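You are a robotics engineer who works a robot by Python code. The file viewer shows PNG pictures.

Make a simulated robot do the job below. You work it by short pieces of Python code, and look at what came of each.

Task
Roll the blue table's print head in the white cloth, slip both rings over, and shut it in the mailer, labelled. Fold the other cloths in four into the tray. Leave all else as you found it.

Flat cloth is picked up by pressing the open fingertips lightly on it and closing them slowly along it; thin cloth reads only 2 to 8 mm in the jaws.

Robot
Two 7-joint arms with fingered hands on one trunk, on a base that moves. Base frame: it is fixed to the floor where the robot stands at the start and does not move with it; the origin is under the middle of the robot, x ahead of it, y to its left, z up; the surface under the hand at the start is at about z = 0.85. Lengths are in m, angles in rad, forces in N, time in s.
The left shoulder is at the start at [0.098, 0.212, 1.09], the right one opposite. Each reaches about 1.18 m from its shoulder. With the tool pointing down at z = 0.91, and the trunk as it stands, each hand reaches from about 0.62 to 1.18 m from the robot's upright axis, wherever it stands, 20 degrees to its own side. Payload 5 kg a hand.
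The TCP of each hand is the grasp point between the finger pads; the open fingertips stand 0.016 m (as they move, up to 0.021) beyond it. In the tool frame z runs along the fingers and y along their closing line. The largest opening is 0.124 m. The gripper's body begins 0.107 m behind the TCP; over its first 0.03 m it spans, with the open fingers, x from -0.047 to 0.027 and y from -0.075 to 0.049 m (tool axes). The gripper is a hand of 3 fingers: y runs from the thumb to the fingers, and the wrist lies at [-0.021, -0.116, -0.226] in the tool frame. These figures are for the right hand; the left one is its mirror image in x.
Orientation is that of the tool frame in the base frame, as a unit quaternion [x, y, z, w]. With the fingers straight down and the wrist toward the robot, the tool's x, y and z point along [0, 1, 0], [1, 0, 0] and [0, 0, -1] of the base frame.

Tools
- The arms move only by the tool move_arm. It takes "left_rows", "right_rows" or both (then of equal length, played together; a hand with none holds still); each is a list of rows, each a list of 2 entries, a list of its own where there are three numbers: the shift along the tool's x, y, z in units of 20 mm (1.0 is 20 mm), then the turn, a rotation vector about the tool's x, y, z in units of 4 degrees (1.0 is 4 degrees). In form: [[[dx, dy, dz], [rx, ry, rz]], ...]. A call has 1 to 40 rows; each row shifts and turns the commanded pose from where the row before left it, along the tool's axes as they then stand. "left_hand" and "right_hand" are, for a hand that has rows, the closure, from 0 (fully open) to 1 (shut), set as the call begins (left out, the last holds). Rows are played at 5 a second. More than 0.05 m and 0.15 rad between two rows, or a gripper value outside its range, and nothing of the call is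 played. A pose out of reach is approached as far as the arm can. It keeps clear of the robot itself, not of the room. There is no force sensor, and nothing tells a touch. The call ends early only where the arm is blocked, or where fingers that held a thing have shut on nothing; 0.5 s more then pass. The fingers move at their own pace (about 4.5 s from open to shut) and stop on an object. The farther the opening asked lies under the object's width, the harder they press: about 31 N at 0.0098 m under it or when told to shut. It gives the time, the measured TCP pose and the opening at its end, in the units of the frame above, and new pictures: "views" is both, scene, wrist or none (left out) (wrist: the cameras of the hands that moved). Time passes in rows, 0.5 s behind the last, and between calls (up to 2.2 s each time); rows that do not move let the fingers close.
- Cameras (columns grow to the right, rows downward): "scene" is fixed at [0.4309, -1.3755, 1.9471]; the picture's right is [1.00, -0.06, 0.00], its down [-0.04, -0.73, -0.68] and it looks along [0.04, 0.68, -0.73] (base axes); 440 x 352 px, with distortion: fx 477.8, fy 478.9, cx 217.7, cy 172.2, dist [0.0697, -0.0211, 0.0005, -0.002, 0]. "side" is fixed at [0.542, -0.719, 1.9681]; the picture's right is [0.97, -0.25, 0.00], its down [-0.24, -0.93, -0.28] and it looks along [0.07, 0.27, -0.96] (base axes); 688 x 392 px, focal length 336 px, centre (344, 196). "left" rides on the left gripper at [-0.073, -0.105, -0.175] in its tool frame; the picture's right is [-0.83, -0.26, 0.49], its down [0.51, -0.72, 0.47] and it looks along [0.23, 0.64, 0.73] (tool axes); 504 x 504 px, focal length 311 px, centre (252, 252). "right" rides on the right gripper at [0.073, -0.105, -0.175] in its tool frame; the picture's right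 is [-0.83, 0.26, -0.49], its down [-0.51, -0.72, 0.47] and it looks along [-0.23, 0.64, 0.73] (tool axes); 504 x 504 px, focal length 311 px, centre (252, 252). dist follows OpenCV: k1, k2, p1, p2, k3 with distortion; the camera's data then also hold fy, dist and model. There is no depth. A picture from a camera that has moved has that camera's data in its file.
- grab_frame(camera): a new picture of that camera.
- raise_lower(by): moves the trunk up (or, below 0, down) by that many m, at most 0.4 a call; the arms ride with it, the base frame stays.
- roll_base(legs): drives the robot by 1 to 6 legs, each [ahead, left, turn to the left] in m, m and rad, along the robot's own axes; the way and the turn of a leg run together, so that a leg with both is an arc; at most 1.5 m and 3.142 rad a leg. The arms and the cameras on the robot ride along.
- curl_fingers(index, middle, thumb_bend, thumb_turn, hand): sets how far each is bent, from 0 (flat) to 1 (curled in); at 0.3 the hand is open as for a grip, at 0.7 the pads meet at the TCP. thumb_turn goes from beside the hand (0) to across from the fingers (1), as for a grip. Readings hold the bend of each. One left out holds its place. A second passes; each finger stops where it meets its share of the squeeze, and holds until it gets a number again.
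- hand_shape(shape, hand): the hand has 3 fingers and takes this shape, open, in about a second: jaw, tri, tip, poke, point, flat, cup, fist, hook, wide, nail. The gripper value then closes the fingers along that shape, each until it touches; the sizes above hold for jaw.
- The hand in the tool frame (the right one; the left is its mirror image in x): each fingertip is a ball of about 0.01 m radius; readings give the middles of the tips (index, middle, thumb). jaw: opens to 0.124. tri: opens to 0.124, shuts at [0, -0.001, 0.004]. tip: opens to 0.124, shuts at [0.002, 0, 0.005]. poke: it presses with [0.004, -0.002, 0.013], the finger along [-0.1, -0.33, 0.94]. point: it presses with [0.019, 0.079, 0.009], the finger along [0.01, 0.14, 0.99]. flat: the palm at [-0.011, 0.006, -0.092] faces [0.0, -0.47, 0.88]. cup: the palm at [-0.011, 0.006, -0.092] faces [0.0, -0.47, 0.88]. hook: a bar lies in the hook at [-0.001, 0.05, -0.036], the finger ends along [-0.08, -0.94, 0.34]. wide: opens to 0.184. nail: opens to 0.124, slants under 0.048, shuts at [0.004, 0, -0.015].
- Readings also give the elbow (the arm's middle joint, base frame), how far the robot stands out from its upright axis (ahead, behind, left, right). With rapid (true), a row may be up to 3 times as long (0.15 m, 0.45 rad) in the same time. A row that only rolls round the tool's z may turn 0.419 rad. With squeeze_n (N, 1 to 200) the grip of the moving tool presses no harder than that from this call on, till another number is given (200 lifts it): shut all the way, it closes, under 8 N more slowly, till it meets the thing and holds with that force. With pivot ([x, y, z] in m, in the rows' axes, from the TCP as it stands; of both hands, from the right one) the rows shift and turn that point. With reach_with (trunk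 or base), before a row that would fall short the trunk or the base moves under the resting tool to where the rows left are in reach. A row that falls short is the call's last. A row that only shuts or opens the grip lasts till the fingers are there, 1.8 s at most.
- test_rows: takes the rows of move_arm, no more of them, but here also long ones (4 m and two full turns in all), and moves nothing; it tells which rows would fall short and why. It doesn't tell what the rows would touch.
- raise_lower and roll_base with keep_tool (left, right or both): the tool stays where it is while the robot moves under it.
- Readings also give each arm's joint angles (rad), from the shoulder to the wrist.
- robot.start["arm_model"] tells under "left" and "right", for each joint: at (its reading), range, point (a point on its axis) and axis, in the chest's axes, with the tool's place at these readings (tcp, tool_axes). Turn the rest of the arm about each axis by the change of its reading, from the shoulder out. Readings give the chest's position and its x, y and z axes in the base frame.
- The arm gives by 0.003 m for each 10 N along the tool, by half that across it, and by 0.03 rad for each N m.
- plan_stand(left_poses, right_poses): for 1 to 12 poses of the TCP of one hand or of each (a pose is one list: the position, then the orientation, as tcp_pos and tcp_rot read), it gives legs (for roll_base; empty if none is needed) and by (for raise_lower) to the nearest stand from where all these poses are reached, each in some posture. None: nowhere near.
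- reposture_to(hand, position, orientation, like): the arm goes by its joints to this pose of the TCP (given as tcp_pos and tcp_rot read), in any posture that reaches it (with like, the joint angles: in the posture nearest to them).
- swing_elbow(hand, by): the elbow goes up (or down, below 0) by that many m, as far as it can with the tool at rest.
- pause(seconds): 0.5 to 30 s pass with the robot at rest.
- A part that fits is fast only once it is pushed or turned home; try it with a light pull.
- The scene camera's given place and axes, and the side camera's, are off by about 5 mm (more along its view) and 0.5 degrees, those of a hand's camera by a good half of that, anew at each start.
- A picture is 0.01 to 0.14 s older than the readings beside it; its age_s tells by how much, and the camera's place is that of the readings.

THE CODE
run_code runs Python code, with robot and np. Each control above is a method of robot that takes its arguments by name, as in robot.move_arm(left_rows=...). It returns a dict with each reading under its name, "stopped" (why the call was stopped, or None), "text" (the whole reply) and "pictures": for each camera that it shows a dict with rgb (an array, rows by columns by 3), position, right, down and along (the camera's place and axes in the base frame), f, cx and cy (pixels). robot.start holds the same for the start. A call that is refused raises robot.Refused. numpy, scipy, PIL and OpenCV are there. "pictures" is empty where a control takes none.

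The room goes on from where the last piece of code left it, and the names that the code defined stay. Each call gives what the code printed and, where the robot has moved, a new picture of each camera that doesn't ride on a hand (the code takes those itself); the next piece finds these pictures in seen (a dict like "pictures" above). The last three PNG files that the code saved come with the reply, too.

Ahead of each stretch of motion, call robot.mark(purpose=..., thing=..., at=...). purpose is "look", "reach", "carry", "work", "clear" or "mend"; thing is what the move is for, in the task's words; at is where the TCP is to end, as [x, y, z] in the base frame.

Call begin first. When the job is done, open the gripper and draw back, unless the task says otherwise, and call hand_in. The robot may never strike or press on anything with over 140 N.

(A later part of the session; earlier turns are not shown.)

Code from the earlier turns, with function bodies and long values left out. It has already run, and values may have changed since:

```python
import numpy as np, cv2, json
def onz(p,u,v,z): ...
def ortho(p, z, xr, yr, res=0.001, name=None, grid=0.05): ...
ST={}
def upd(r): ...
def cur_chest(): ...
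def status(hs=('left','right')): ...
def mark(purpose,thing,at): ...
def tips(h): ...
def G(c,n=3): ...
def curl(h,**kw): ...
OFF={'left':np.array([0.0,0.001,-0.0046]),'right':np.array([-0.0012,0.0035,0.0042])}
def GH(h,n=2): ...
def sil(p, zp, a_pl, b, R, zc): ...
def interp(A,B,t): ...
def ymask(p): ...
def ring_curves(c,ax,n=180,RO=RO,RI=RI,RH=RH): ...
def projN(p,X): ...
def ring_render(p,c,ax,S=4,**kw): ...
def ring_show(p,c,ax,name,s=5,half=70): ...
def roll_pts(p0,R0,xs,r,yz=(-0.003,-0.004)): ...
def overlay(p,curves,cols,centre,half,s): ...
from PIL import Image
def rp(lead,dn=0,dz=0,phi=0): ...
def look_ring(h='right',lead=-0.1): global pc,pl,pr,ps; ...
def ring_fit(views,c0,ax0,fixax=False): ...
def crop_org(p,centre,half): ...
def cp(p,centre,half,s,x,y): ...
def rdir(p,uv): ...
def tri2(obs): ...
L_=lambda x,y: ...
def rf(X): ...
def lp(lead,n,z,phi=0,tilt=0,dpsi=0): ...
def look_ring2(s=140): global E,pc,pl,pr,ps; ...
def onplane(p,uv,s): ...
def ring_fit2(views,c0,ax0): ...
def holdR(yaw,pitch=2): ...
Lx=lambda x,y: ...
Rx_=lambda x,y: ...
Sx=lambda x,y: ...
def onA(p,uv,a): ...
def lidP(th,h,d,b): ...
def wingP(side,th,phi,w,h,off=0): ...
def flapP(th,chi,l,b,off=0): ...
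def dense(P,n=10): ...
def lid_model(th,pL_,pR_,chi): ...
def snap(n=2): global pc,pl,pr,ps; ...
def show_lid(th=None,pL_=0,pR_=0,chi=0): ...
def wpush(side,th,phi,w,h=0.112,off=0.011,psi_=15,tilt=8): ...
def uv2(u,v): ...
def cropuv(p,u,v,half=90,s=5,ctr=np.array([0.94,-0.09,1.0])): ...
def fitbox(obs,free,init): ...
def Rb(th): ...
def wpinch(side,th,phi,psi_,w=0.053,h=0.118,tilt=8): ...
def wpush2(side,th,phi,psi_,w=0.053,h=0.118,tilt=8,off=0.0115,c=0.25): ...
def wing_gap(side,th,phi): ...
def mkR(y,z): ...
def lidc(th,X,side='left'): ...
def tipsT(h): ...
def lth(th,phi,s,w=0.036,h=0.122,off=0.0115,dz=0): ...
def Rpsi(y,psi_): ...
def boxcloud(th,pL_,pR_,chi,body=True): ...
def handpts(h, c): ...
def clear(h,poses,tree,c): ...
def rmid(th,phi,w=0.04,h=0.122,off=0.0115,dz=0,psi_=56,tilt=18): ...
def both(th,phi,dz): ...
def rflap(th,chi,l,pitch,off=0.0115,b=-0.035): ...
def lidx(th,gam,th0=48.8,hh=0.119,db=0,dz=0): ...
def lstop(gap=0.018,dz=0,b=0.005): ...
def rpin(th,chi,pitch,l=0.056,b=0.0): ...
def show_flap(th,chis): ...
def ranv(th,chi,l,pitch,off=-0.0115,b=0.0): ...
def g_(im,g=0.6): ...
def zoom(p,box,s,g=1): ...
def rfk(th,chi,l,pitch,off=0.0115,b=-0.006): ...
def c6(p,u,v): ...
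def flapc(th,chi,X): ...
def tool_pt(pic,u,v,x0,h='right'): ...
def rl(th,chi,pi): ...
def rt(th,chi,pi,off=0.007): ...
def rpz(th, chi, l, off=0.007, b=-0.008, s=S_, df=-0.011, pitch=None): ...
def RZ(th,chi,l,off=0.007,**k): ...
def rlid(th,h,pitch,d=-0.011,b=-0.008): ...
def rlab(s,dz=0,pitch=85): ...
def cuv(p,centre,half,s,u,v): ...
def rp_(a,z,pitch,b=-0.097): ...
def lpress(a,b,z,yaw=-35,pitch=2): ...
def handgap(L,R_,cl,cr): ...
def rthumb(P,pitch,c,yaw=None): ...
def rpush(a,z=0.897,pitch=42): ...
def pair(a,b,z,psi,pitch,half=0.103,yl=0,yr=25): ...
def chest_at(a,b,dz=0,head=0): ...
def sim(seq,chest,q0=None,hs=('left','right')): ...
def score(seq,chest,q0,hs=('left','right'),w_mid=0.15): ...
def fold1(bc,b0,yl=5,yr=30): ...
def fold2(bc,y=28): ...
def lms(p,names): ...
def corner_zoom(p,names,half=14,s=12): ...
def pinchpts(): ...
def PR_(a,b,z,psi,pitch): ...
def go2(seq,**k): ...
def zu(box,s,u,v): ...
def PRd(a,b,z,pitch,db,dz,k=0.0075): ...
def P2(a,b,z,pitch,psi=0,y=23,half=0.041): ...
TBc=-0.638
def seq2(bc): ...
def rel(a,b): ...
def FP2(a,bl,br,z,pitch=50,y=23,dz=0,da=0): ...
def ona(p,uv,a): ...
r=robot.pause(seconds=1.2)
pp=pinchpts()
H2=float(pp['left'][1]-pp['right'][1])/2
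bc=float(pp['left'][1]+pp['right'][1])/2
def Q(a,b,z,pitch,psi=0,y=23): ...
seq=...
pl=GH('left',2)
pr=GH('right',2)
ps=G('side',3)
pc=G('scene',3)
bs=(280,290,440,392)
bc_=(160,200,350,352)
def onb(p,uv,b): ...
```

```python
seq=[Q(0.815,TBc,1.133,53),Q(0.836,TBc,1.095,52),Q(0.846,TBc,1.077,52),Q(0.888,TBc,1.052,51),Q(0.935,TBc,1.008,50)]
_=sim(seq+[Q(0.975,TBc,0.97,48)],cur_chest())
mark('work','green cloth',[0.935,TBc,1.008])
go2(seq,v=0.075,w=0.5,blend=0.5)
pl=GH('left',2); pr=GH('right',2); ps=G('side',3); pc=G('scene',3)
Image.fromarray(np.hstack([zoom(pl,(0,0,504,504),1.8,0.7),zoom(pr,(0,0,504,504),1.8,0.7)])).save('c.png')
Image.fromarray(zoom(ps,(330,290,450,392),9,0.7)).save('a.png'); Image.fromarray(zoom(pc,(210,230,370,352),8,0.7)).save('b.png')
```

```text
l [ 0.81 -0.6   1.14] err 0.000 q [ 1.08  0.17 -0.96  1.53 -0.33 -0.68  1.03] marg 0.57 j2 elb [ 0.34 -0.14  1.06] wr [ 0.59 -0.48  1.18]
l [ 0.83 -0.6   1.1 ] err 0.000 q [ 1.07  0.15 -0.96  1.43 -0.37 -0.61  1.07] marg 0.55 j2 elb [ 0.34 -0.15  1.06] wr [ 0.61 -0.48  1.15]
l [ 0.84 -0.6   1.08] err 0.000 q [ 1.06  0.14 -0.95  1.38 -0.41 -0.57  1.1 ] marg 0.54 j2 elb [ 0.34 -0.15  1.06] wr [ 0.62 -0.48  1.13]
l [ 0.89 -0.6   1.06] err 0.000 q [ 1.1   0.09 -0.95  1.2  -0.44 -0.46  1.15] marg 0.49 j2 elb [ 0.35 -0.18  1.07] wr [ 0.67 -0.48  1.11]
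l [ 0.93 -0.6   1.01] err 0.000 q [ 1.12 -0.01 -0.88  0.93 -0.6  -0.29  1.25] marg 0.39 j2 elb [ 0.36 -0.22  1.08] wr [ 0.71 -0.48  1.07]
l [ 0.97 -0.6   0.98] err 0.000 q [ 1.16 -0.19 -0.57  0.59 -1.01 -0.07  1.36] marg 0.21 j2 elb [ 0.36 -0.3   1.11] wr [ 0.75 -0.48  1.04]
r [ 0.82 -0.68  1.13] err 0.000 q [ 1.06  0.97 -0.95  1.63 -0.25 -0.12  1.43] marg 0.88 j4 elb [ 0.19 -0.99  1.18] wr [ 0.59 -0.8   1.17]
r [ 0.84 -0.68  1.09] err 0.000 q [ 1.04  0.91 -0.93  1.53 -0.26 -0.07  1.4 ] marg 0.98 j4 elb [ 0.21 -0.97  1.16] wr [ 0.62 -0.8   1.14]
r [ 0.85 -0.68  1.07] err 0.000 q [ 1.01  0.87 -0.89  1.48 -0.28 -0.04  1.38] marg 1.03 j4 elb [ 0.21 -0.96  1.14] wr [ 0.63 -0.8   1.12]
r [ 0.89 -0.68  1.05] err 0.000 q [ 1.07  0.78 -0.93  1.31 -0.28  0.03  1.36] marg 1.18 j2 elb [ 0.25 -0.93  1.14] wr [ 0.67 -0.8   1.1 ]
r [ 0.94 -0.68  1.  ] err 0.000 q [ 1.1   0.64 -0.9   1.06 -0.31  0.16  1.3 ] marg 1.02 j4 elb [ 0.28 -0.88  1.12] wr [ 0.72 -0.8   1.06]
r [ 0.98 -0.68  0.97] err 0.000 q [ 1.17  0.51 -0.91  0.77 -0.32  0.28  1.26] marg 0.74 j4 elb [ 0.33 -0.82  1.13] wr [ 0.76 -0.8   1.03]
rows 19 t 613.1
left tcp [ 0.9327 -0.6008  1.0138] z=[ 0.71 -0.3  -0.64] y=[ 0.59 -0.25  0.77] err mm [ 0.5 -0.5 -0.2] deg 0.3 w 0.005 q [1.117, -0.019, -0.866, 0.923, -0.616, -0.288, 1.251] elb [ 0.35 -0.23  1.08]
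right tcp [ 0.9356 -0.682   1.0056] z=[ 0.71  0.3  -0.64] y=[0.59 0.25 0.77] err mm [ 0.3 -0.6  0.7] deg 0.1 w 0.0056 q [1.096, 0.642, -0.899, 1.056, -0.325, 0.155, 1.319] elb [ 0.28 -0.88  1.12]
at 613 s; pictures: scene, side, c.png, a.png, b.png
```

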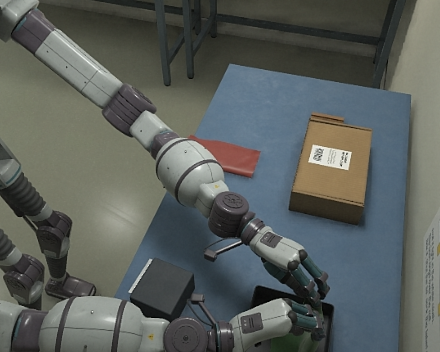

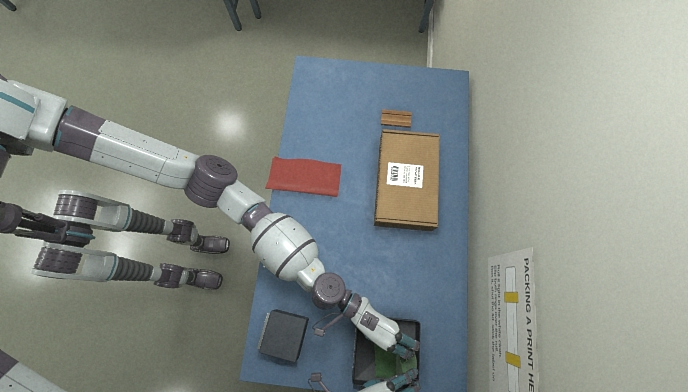

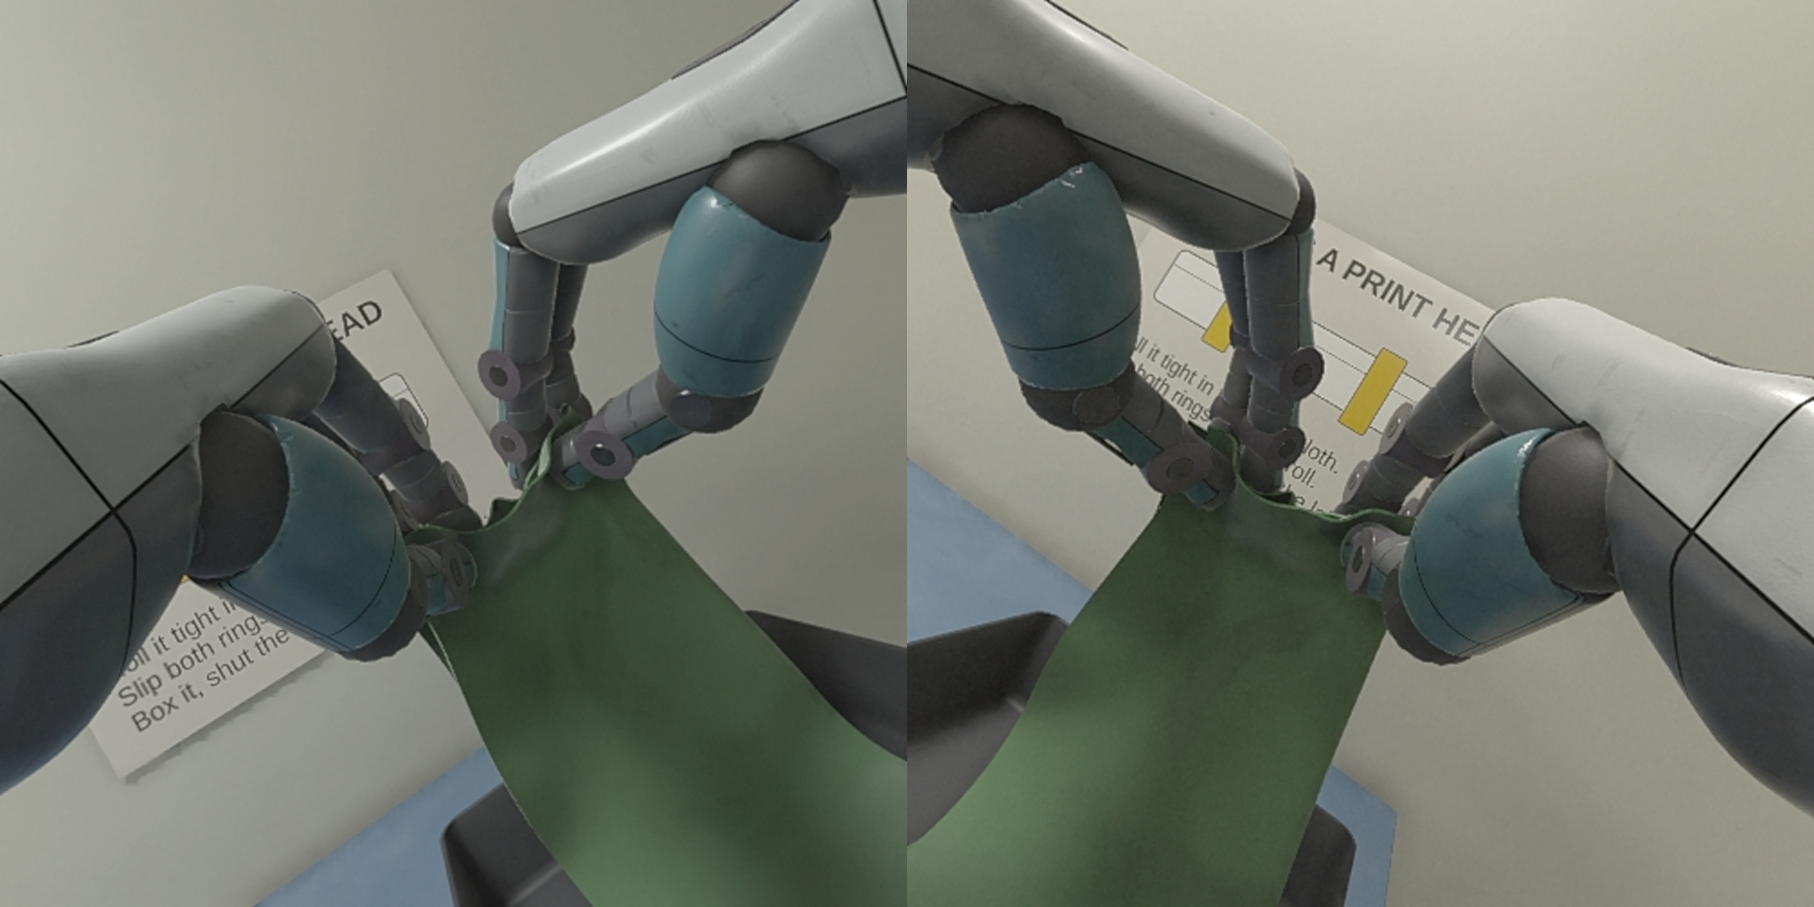

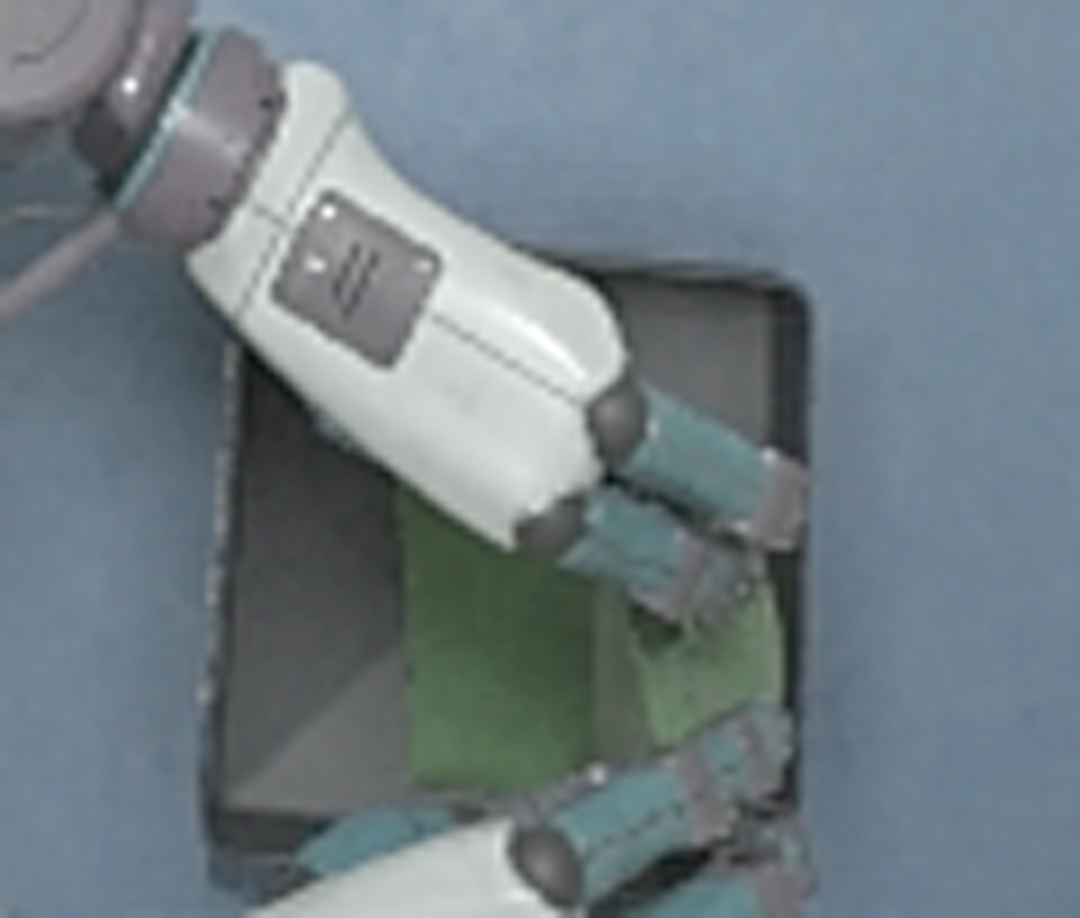

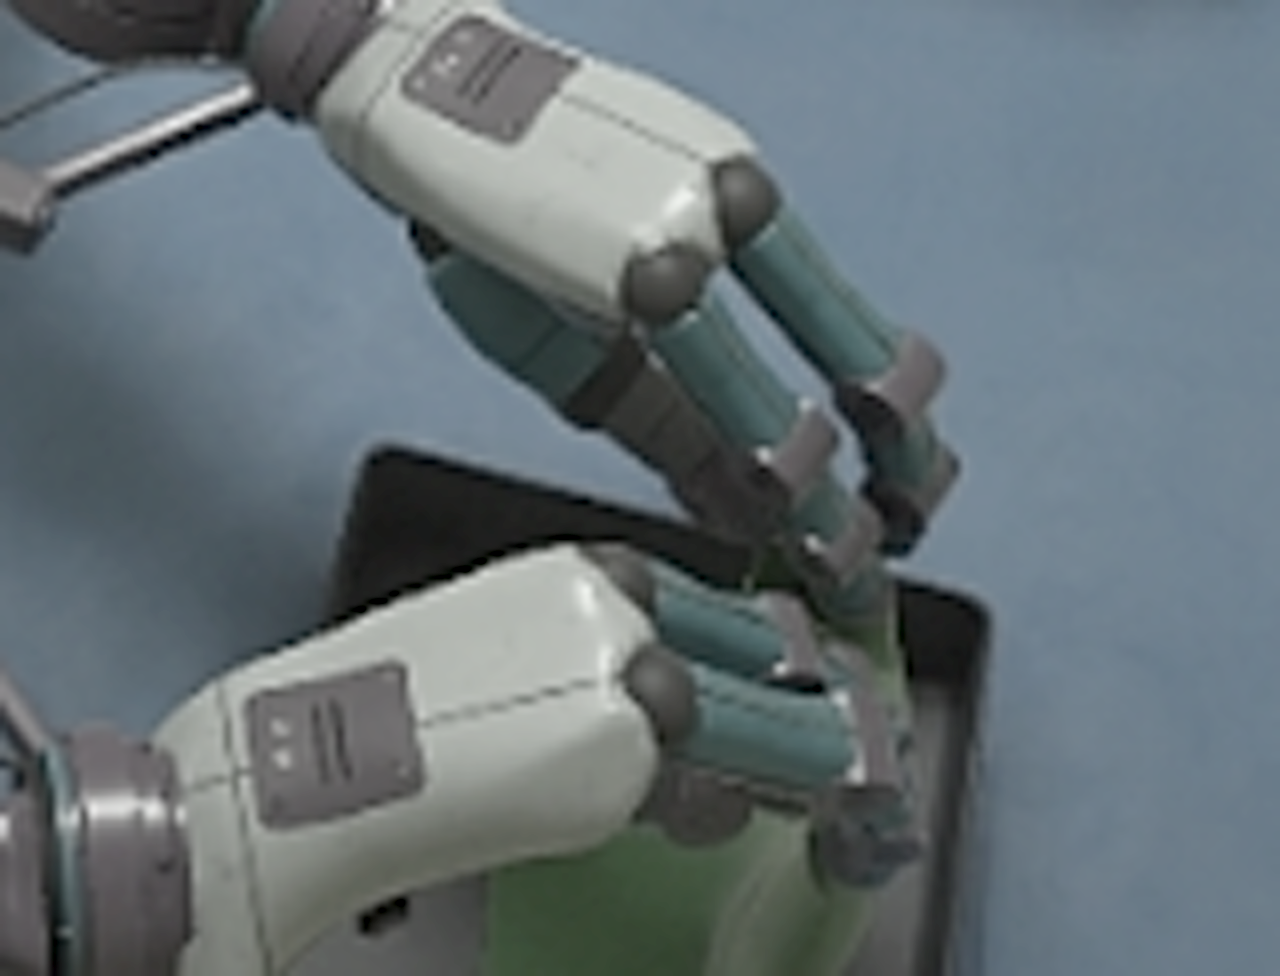

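```python
bs=(330,290,450,392); bc_=(210,230,370,352)
ps=G('side',6); pc=G('scene',6)
for u in((400,487),(405,640),(415,783),(520,792)): print(onz(ps,*zu(bs,9,*u),0.856).round(4))
for u in((487,875),(483,970)): print('scene',onz(pc,*zu(bc_,8,*u),0.856).round(4))
Image.fromarray(ortho(ps,0.856,(0.78,1.02),(-0.76,-0.52),0.00025,None,0.02)).save('a.png')
Image.fromarray(zoom(ps,(365,335,425,392),18,0.6)).save('b.png')
```

```text
[ 0.8629 -0.6255  0.856 ]
[ 0.8683 -0.6728  0.856 ]
[ 0.8751 -0.7157  0.856 ]
[ 0.91   -0.7147  0.856 ]
scene [ 0.8652 -0.6492  0.856 ]
scene [ 0.87   -0.6765  0.856 ]
at 613 s; pictures: a.png, b.png
```

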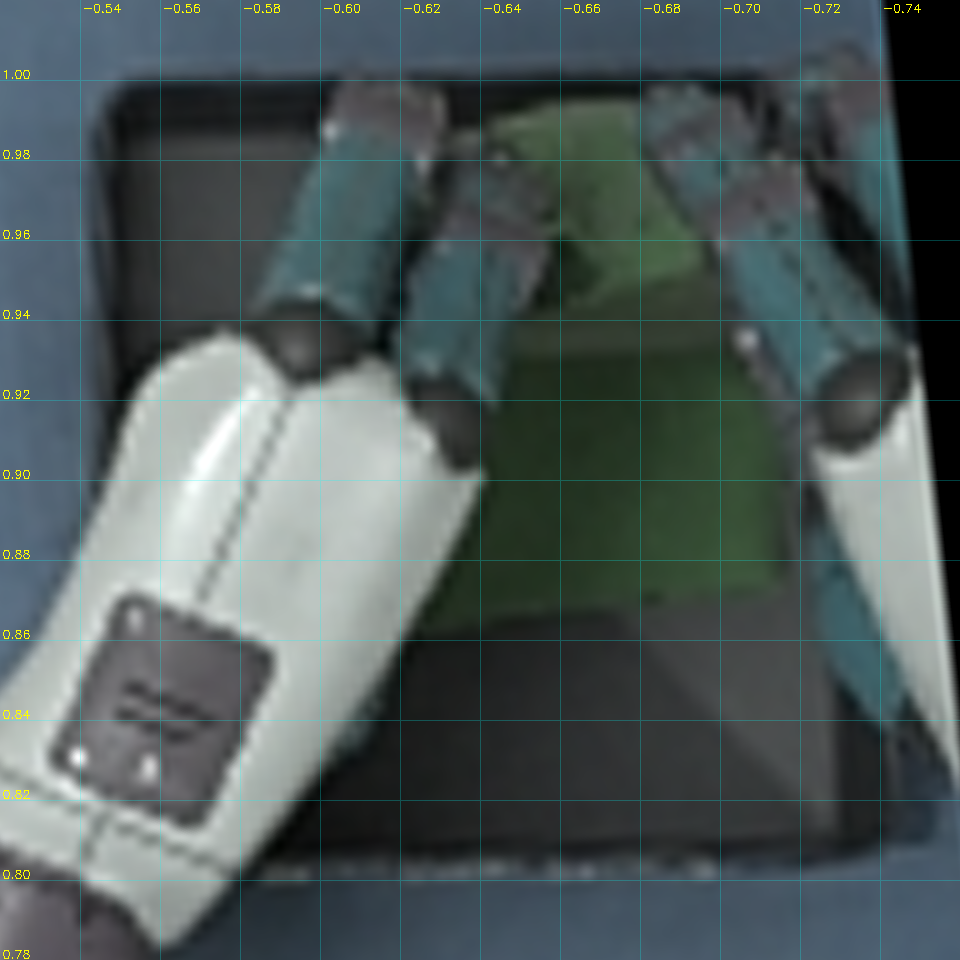

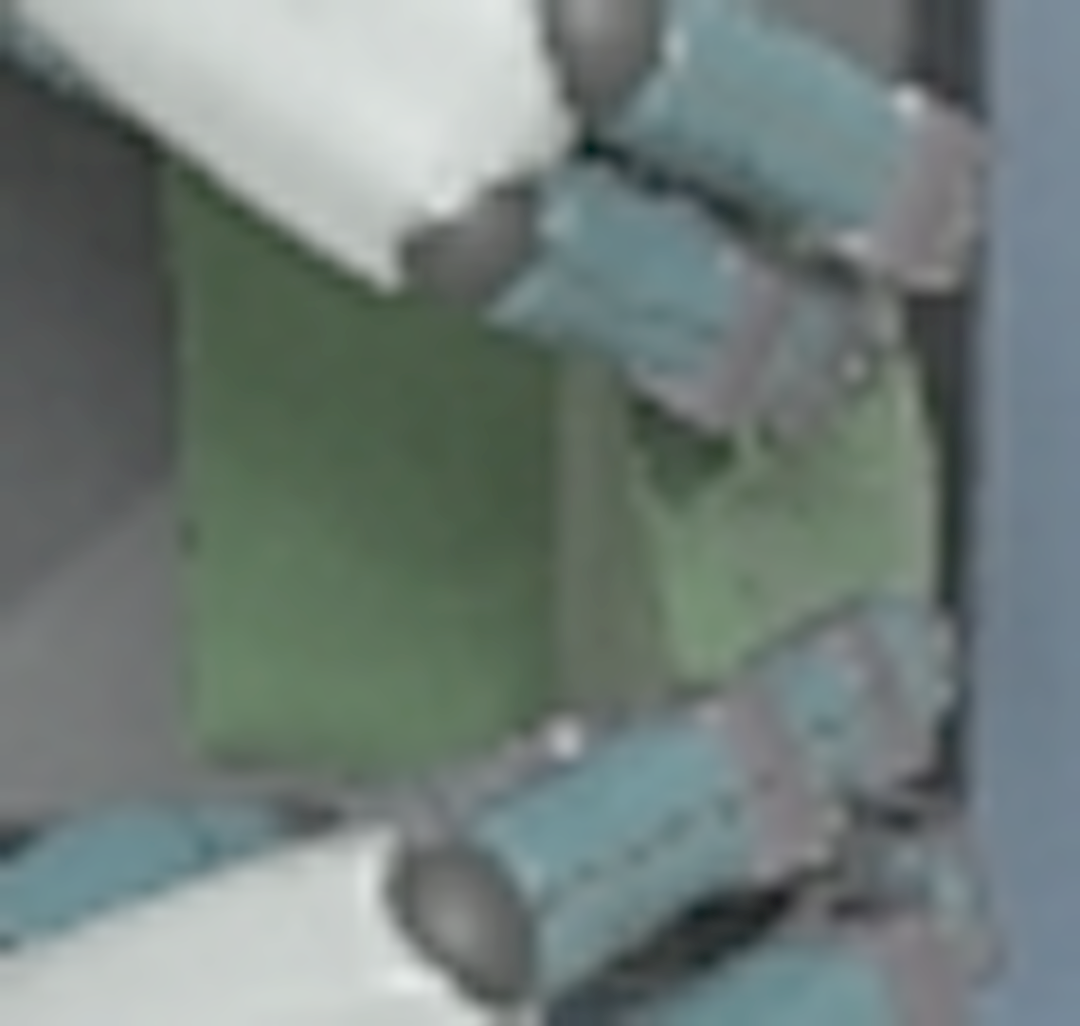

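```python
RIM=np.vstack([dense(np.array([[0.806,-0.547,0.891],[0.806,-0.731,0.891],[0.991,-0.729,0.891],[0.989,-0.545,0.891],[0.806,-0.547,0.891]]),40)])
def rimgap(s,c=1):
    out=[]
    for h in('left','right'):
        A,r=handpts(h,c); A=s[h][0]+OFF[h]+A@s[h][1].T
        out.append(int(1000*(np.linalg.norm(A[:,None]-RIM[None],axis=2)-r[:,None]-0.002).min()))
    return out
seq=[Q(0.952,-0.641,0.98,47,2),Q(0.945,-0.646,0.955,43,5),Q(0.915,-0.651,0.925,39,7),Q(0.893,-0.654,0.903,35,8)]
print([rimgap(s) for s in seq],[handgap(s['left'],s['right'],1,1)[0] for s in seq], rimgap(Q(0.865,-0.657,0.915,35,8)))
_=sim(seq,cur_chest())
```

```text
[[79, 76], [64, 54], [44, 28], [17, 10]] [30, 30, 29, 29] [20, 18]
l [ 0.95 -0.6   0.99] err 0.000 q [ 1.15 -0.07 -0.86  0.79 -0.64 -0.28  1.28] marg 0.33 j2 elb [ 0.36 -0.25  1.09] wr [ 0.73 -0.5   1.06]
l [ 0.94 -0.61  0.96] err 0.000 q [ 1.16 -0.08 -0.93  0.78 -0.55 -0.38  1.26] marg 0.32 j2 elb [ 0.36 -0.26  1.1 ] wr [ 0.72 -0.51  1.05]
l [ 0.91 -0.61  0.93] err 0.000 q [ 1.13 -0.06 -1.    0.86 -0.44 -0.5   1.21] marg 0.34 j2 elb [ 0.35 -0.25  1.08] wr [ 0.69 -0.53  1.03]
l [ 0.89 -0.62  0.91] err 0.000 q [ 1.11 -0.05 -1.04  0.91 -0.34 -0.59  1.16] marg 0.36 j2 elb [ 0.35 -0.24  1.08] wr [ 0.67 -0.54  1.03]
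r [ 0.95 -0.68  0.98] err 0.000 q [ 1.17  0.59 -0.98  0.89 -0.32  0.26  1.34] marg 0.85 j4 elb [ 0.31 -0.85  1.13] wr [ 0.74 -0.81  1.05]
r [ 0.95 -0.69  0.95] err 0.000 q [ 1.22  0.59 -1.09  0.81 -0.33  0.33  1.4 ] marg 0.78 j4 elb [ 0.32 -0.85  1.15] wr [ 0.75 -0.82  1.04]
r [ 0.92 -0.69  0.92] err 0.000 q [ 1.22  0.64 -1.18  0.87 -0.35  0.33  1.47] marg 0.83 j4 elb [ 0.31 -0.87  1.15] wr [ 0.73 -0.83  1.02]
r [ 0.9 -0.7  0.9] err 0.000 q [ 1.24  0.68 -1.29  0.92 -0.36  0.31  1.54] marg 0.88 j4 elb [ 0.3  -0.89  1.16] wr [ 0.72 -0.83  1.02]
at 613 s; pictures: none, as the robot has not moved
```

```python
mark('work','green cloth',[0.893,-0.654,0.903])
go2(seq,v=0.06,w=0.4,blend=0.5)
pl=GH('left',2); pr=GH('right',2); ps=G('side',4); pc=G('scene',3)
Image.fromarray(np.hstack([zoom(pl,(0,0,504,504),1.8,0.7),zoom(pr,(0,0,504,504),1.8,0.7)])).save('c.png')
Image.fromarray(zoom(ps,(330,290,450,392),9,0.7)).save('a.png'); Image.fromarray(zoom(pc,(210,230,370,352),8,0.7)).save('b.png')
```

```text
rows 14 t 616.7
left tcp [ 0.8856 -0.618   0.9095] z=[ 0.55 -0.15 -0.82] y=[ 0.79 -0.21  0.57] err mm [ 0.  -0.6 -0.2] deg 0.2 w 0.005 q [1.211, -0.003, -1.265, 0.908, -0.265, -0.618, 1.346] elb [ 0.37 -0.23  1.11]
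right tcp [ 0.8995 -0.6978  0.9007] z=[ 0.49  0.3  -0.82] y=[0.7  0.42 0.58] err mm [ 0.1 -0.8  0.1] deg 0.2 w 0.0056 q [1.216, 0.674, -1.232, 0.909, -0.452, 0.326, 1.593] elb [ 0.3  -0.88  1.16]
at 617 s; pictures: scene, side, c.png, a.png, b.png
```

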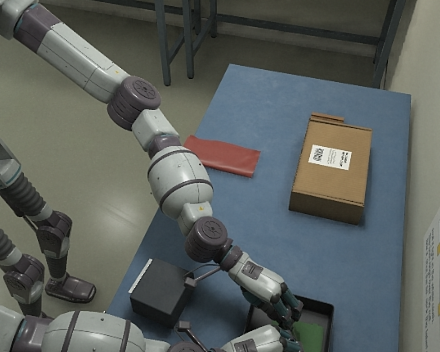

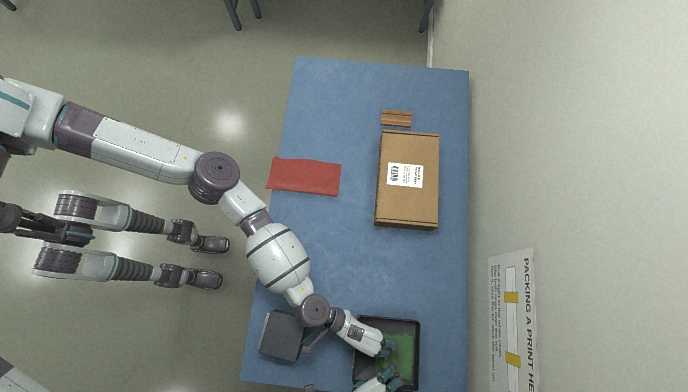

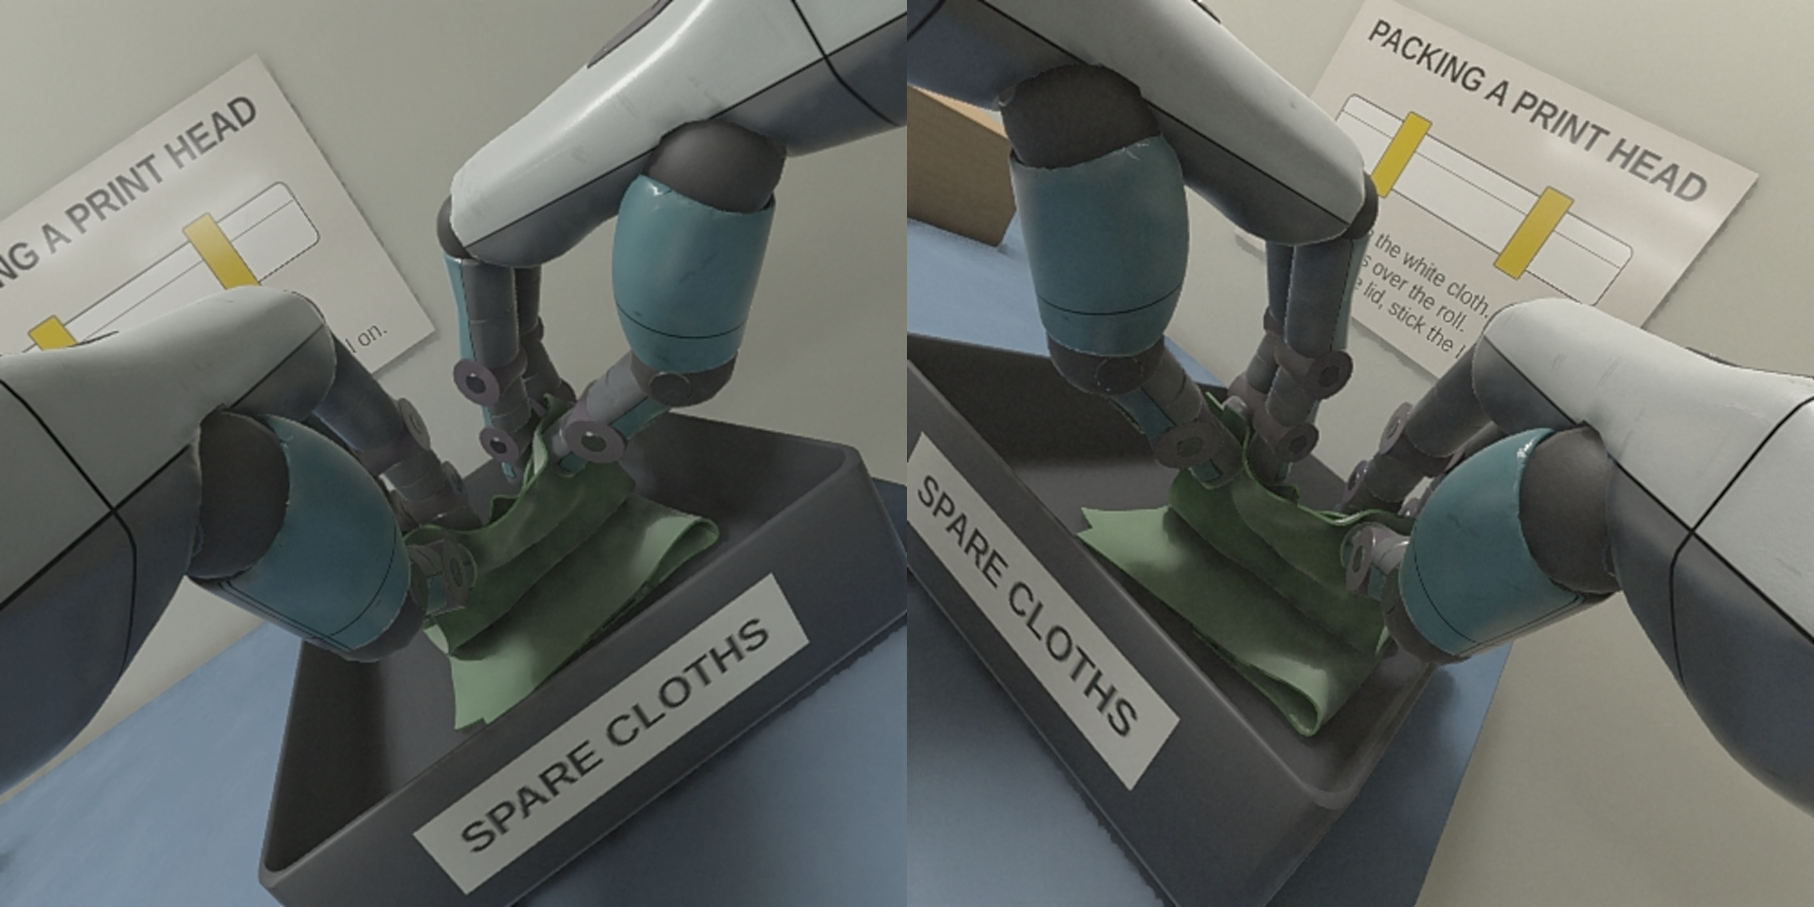

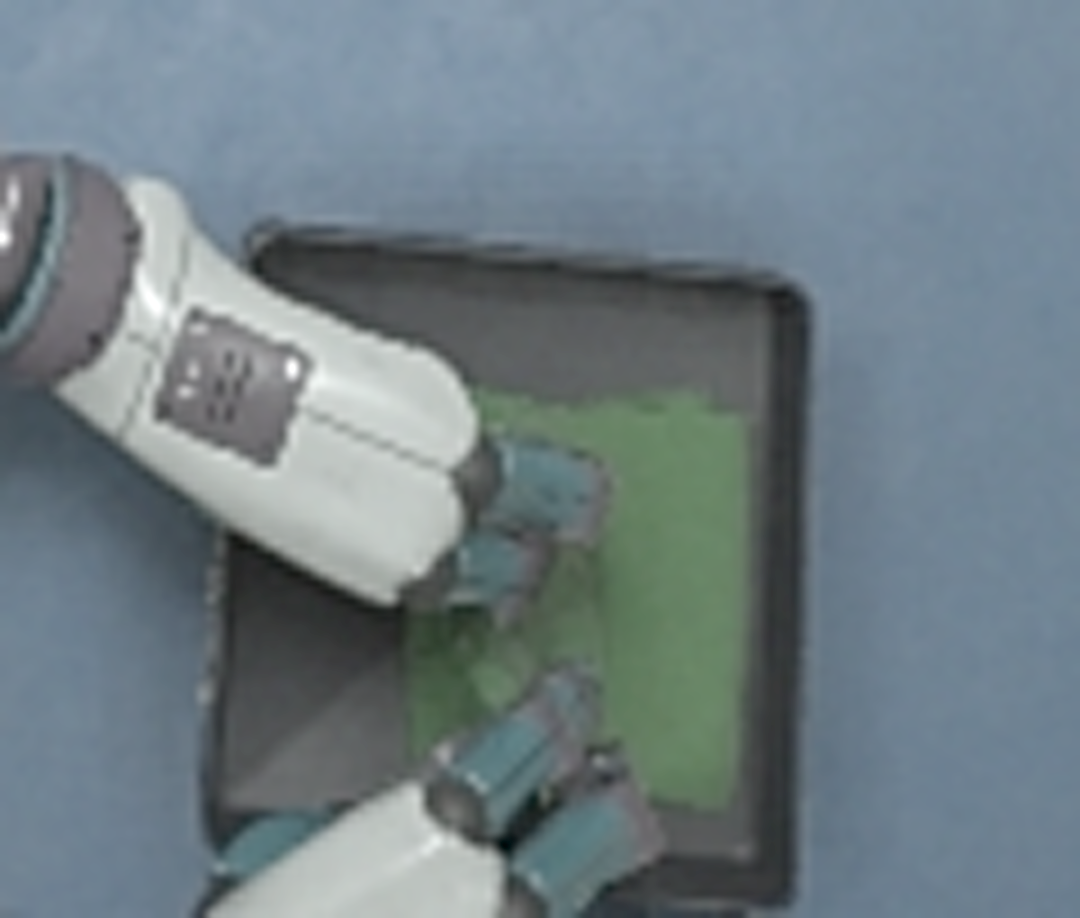

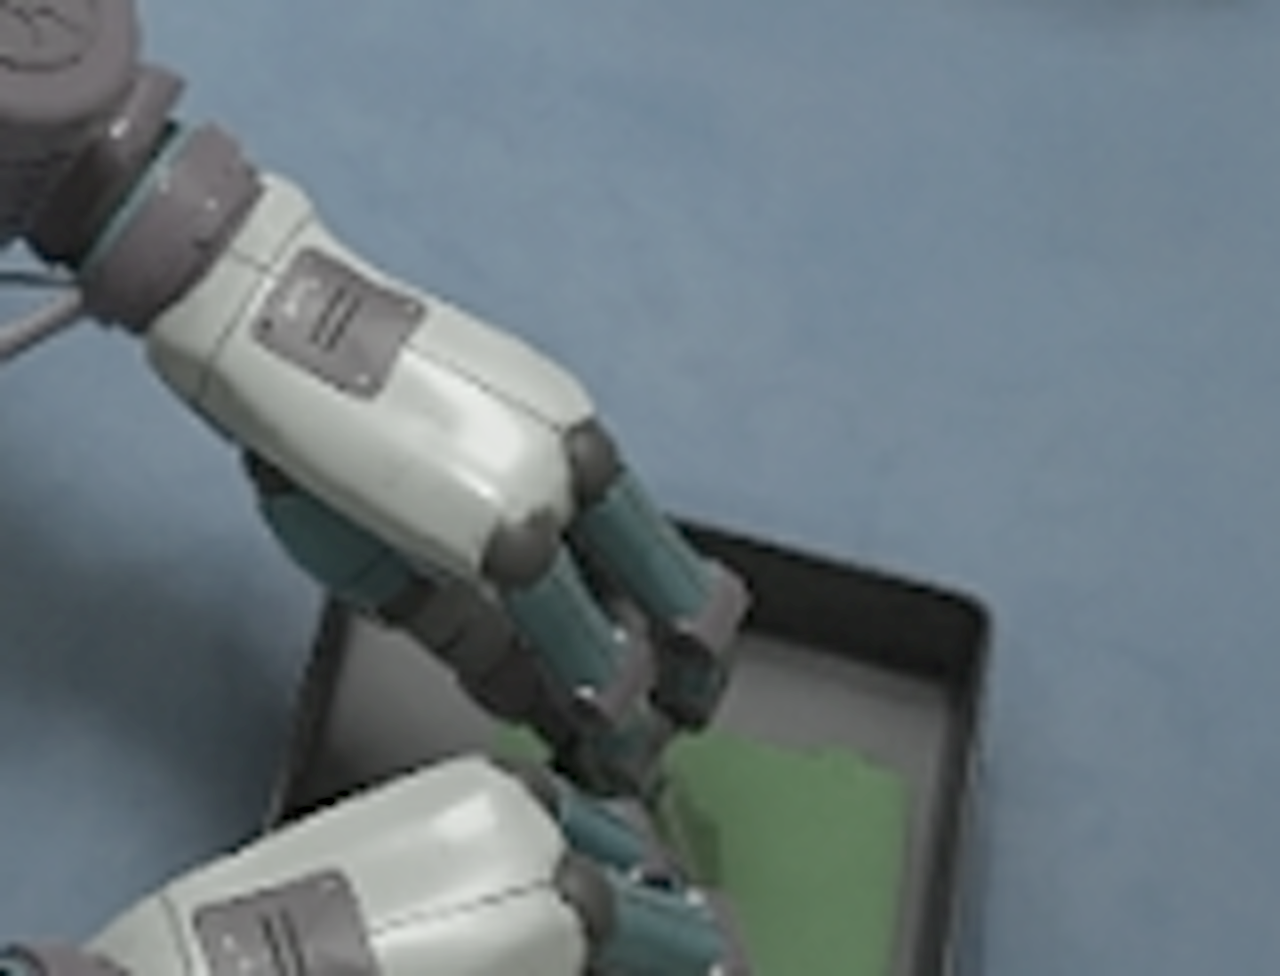

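```python
bs=(330,290,450,392); bc_=(210,230,370,352)
L=lambda u,v:(pl,(u/1.8,v/1.8)); R=lambda u,v:(pr,((u-907)/1.8,v/1.8))
print('c1',tri2([L(455,728),R(1083,508)]),'c2',tri2([L(487,720),R(1076,535)]),'loop',tri2([L(718,537),R(1310,735)]))
print('crease L',tri2([(ps,zu(bs,9,748,410)),(pc,zu(bc_,8,905,770))]))
for u in((748,410),(745,600),(735,808)): print('crease',onz(ps,*zu(bs,9,*u),0.866).round(4))
for u in((408,610),(412,765)): print('hem',onz(ps,*zu(bs,9,*u),0.856).round(4))
Image.fromarray(ortho(ps,0.862,(0.78,1.02),(-0.76,-0.52),0.00025,None,0.02)).save('a.png')
pl=GH('left',5); pr=GH('right',5)
Image.fromarray(zoom(pl,(210,200,420,420),6,0.6)).save('b.png'); Image.fromarray(zoom(pr,(80,200,290,420),6,0.6)).save('c.png')
```

```text
c1 (array([ 0.86952575, -0.5863848 ,  0.85659097]), [0.6, 0.6]) c2 (array([ 0.85712817, -0.6004647 ,  0.85806702]), [2.7, 2.7]) loop (array([ 0.8850462 , -0.71488685,  0.8470199 ]), [0.8, 0.8])
crease L (array([ 0.97651713, -0.58771704,  0.86816056]), [0.7, 0.7])
crease [ 0.9777 -0.5878  0.866 ]
crease [ 0.9795 -0.6471  0.866 ]
crease [ 0.9793 -0.71    0.866 ]
hem [ 0.8686 -0.6635  0.856 ]
hem [ 0.8736 -0.7104  0.856 ]
at 617 s; pictures: a.png, b.png, c.png
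```

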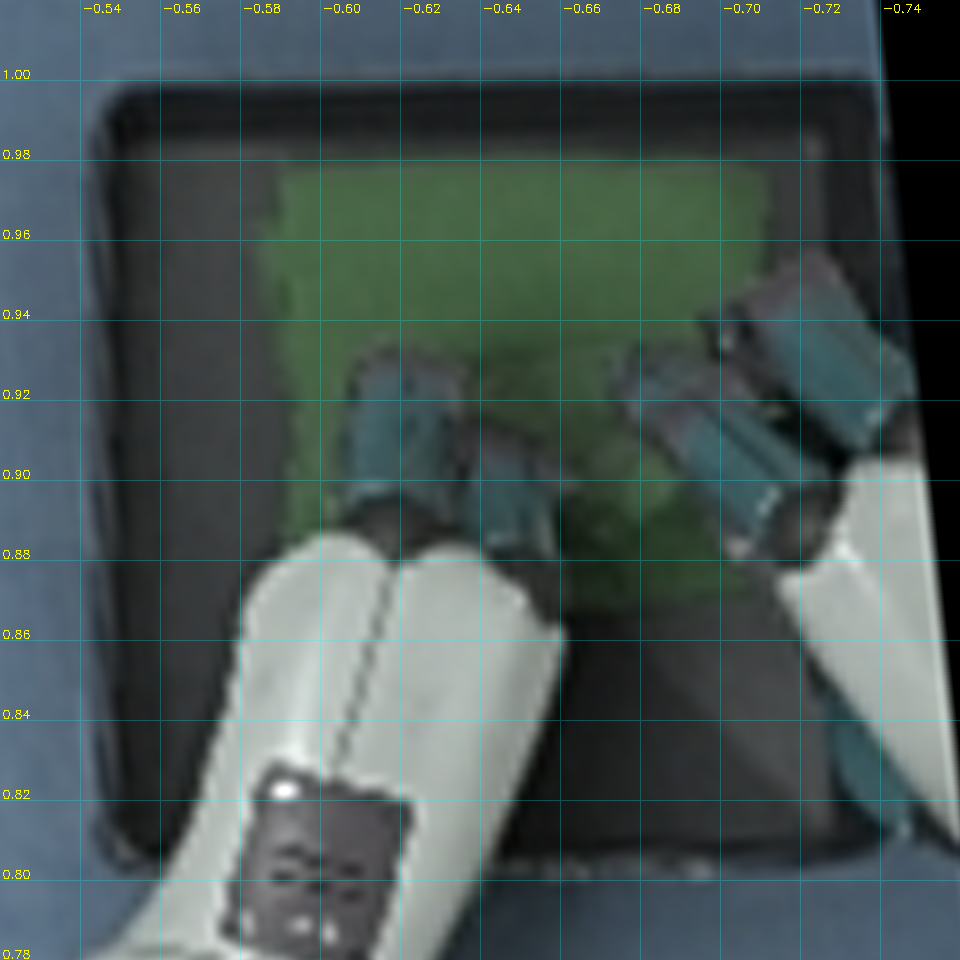

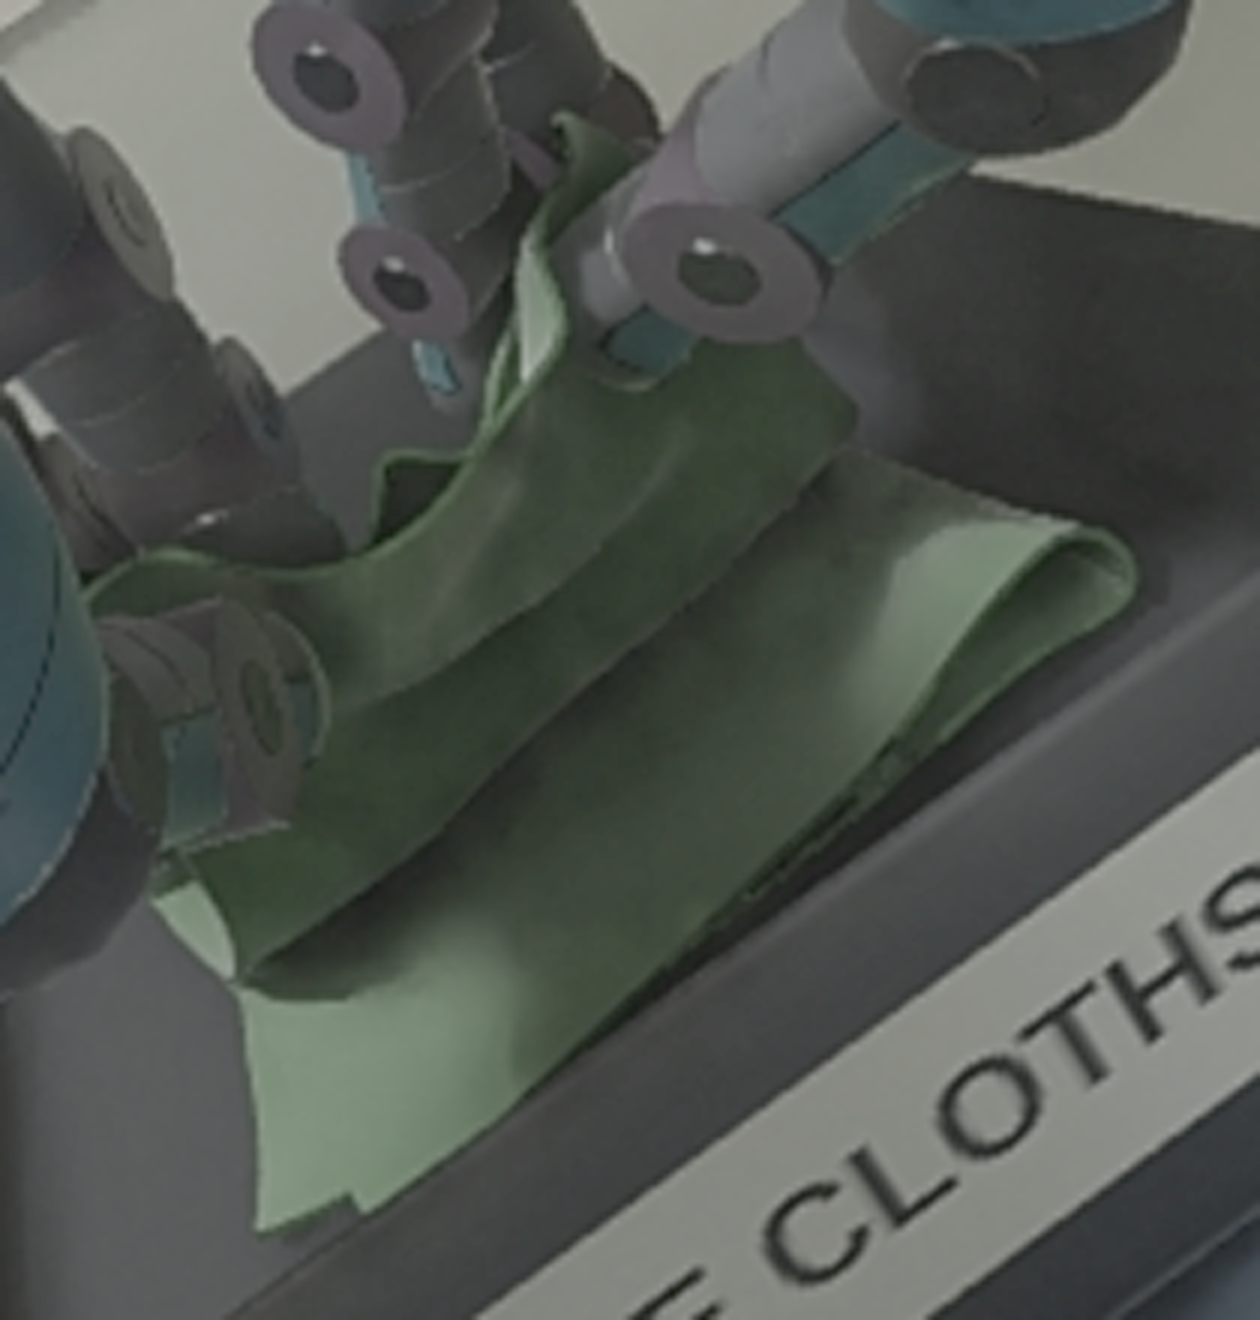

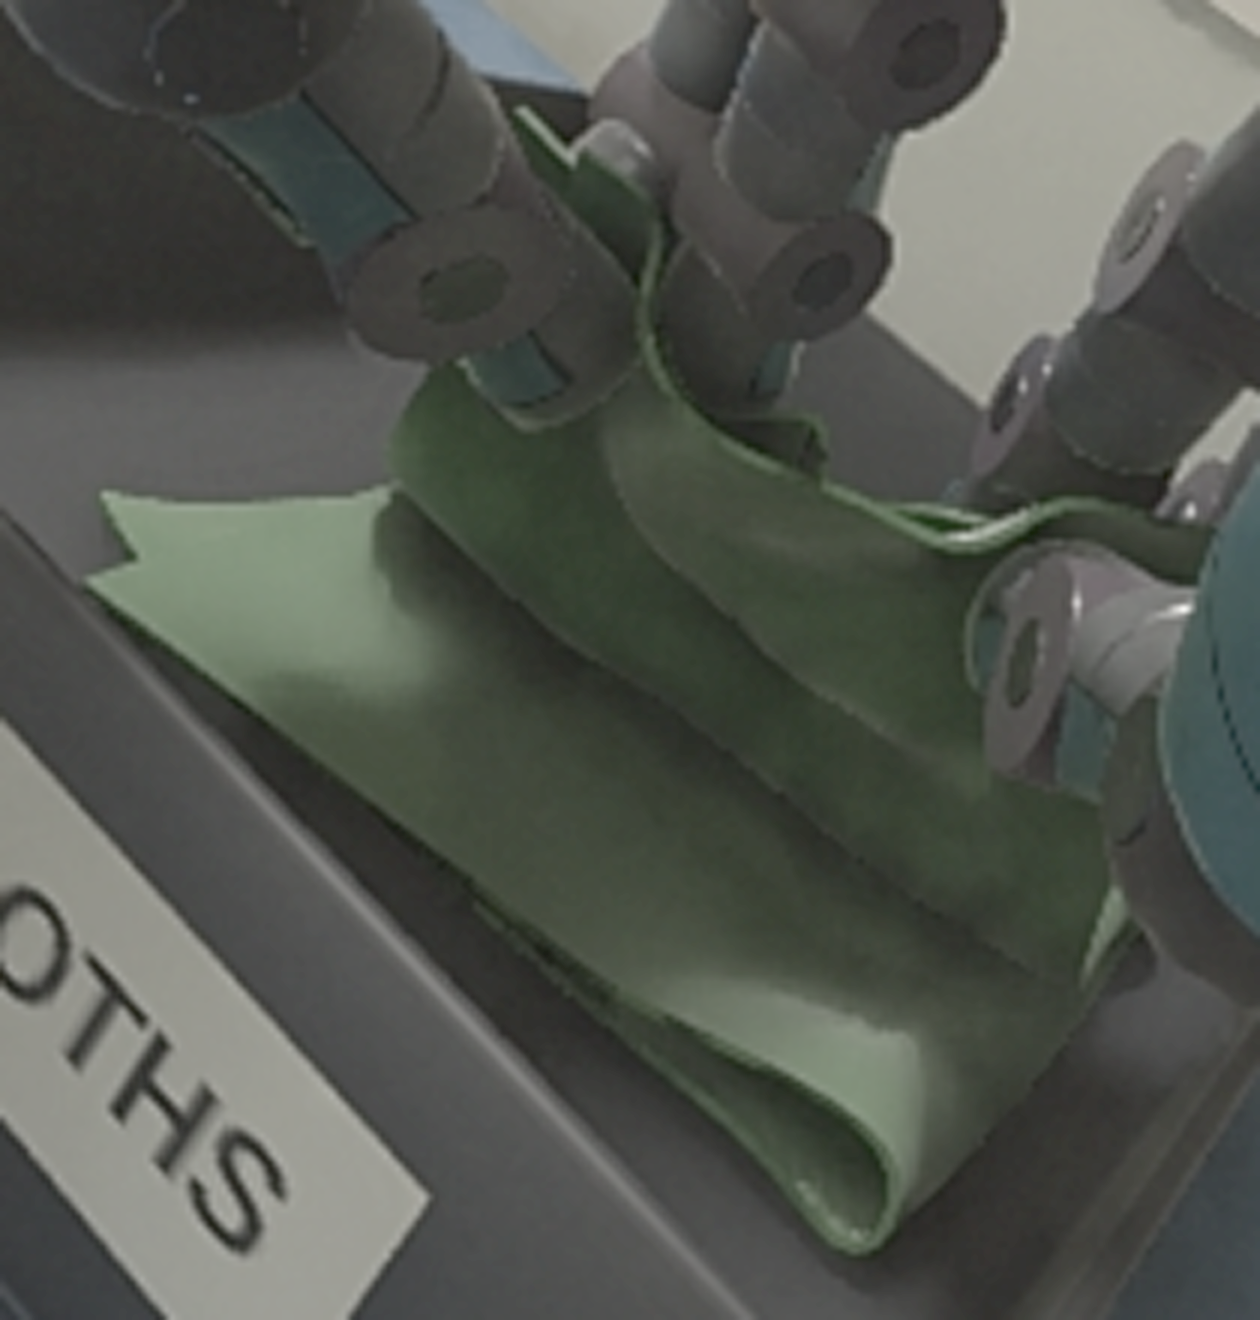

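```python
def QL(a,b,z,pitch,psi=0,d=(0,0,0.0013)):
    s=Q(a,b,z,pitch,psi); d=np.array(d,float)
    return {'left':(s['left'][0]+d,s['left'][1]),'right':(s['right'][0]-d,s['right'][1])}
B1=-0.643
seq=[QL(0.905,-0.650,0.96,42,5),QL(0.89,-0.645,1.03,48,2),QL(0.862,B1,1.082,52),QL(0.828,B1,1.084,53)]
mark('mend','green cloth',[0.828,B1,1.084])
go2(seq,v=0.12,w=0.5,blend=0.5)
pl=GH('left',2); pr=GH('right',2); ps=G('side',4); pc=G('scene',4)
Image.fromarray(np.hstack([zoom(pl,(0,0,504,504),1.8,0.7),zoom(pr,(0,0,504,504),1.8,0.7)])).save('c.png')
Image.fromarray(zoom(ps,(330,290,450,392),9,0.7)).save('a.png'); Image.fromarray(zoom(pc,(210,230,370,352),8,0.7)).save('b.png')
```

```text
rows 12 t 619.5
left tcp [ 0.8258 -0.606   1.091 ] z=[ 0.74 -0.31 -0.6 ] y=[ 0.55 -0.24  0.8 ] err mm [ 0.8 -0.8 -0.1] deg 0.2 w 0.005 q [1.206, 0.225, -1.211, 1.433, -0.457, -0.682, 1.398] elb [ 0.37 -0.11  1.11]
right tcp [ 0.8284 -0.6872  1.0797] z=[ 0.73  0.31 -0.6 ] y=[0.56 0.23 0.8 ] err mm [ 0.3 -0.9  0.3] deg 0.2 w 0.0058 q [0.958, 0.895, -0.845, 1.534, -0.398, -0.049, 1.494] elb [ 0.2  -0.97  1.14]
at 621 s; pictures: scene, side, c.png, a.png, b.png
```

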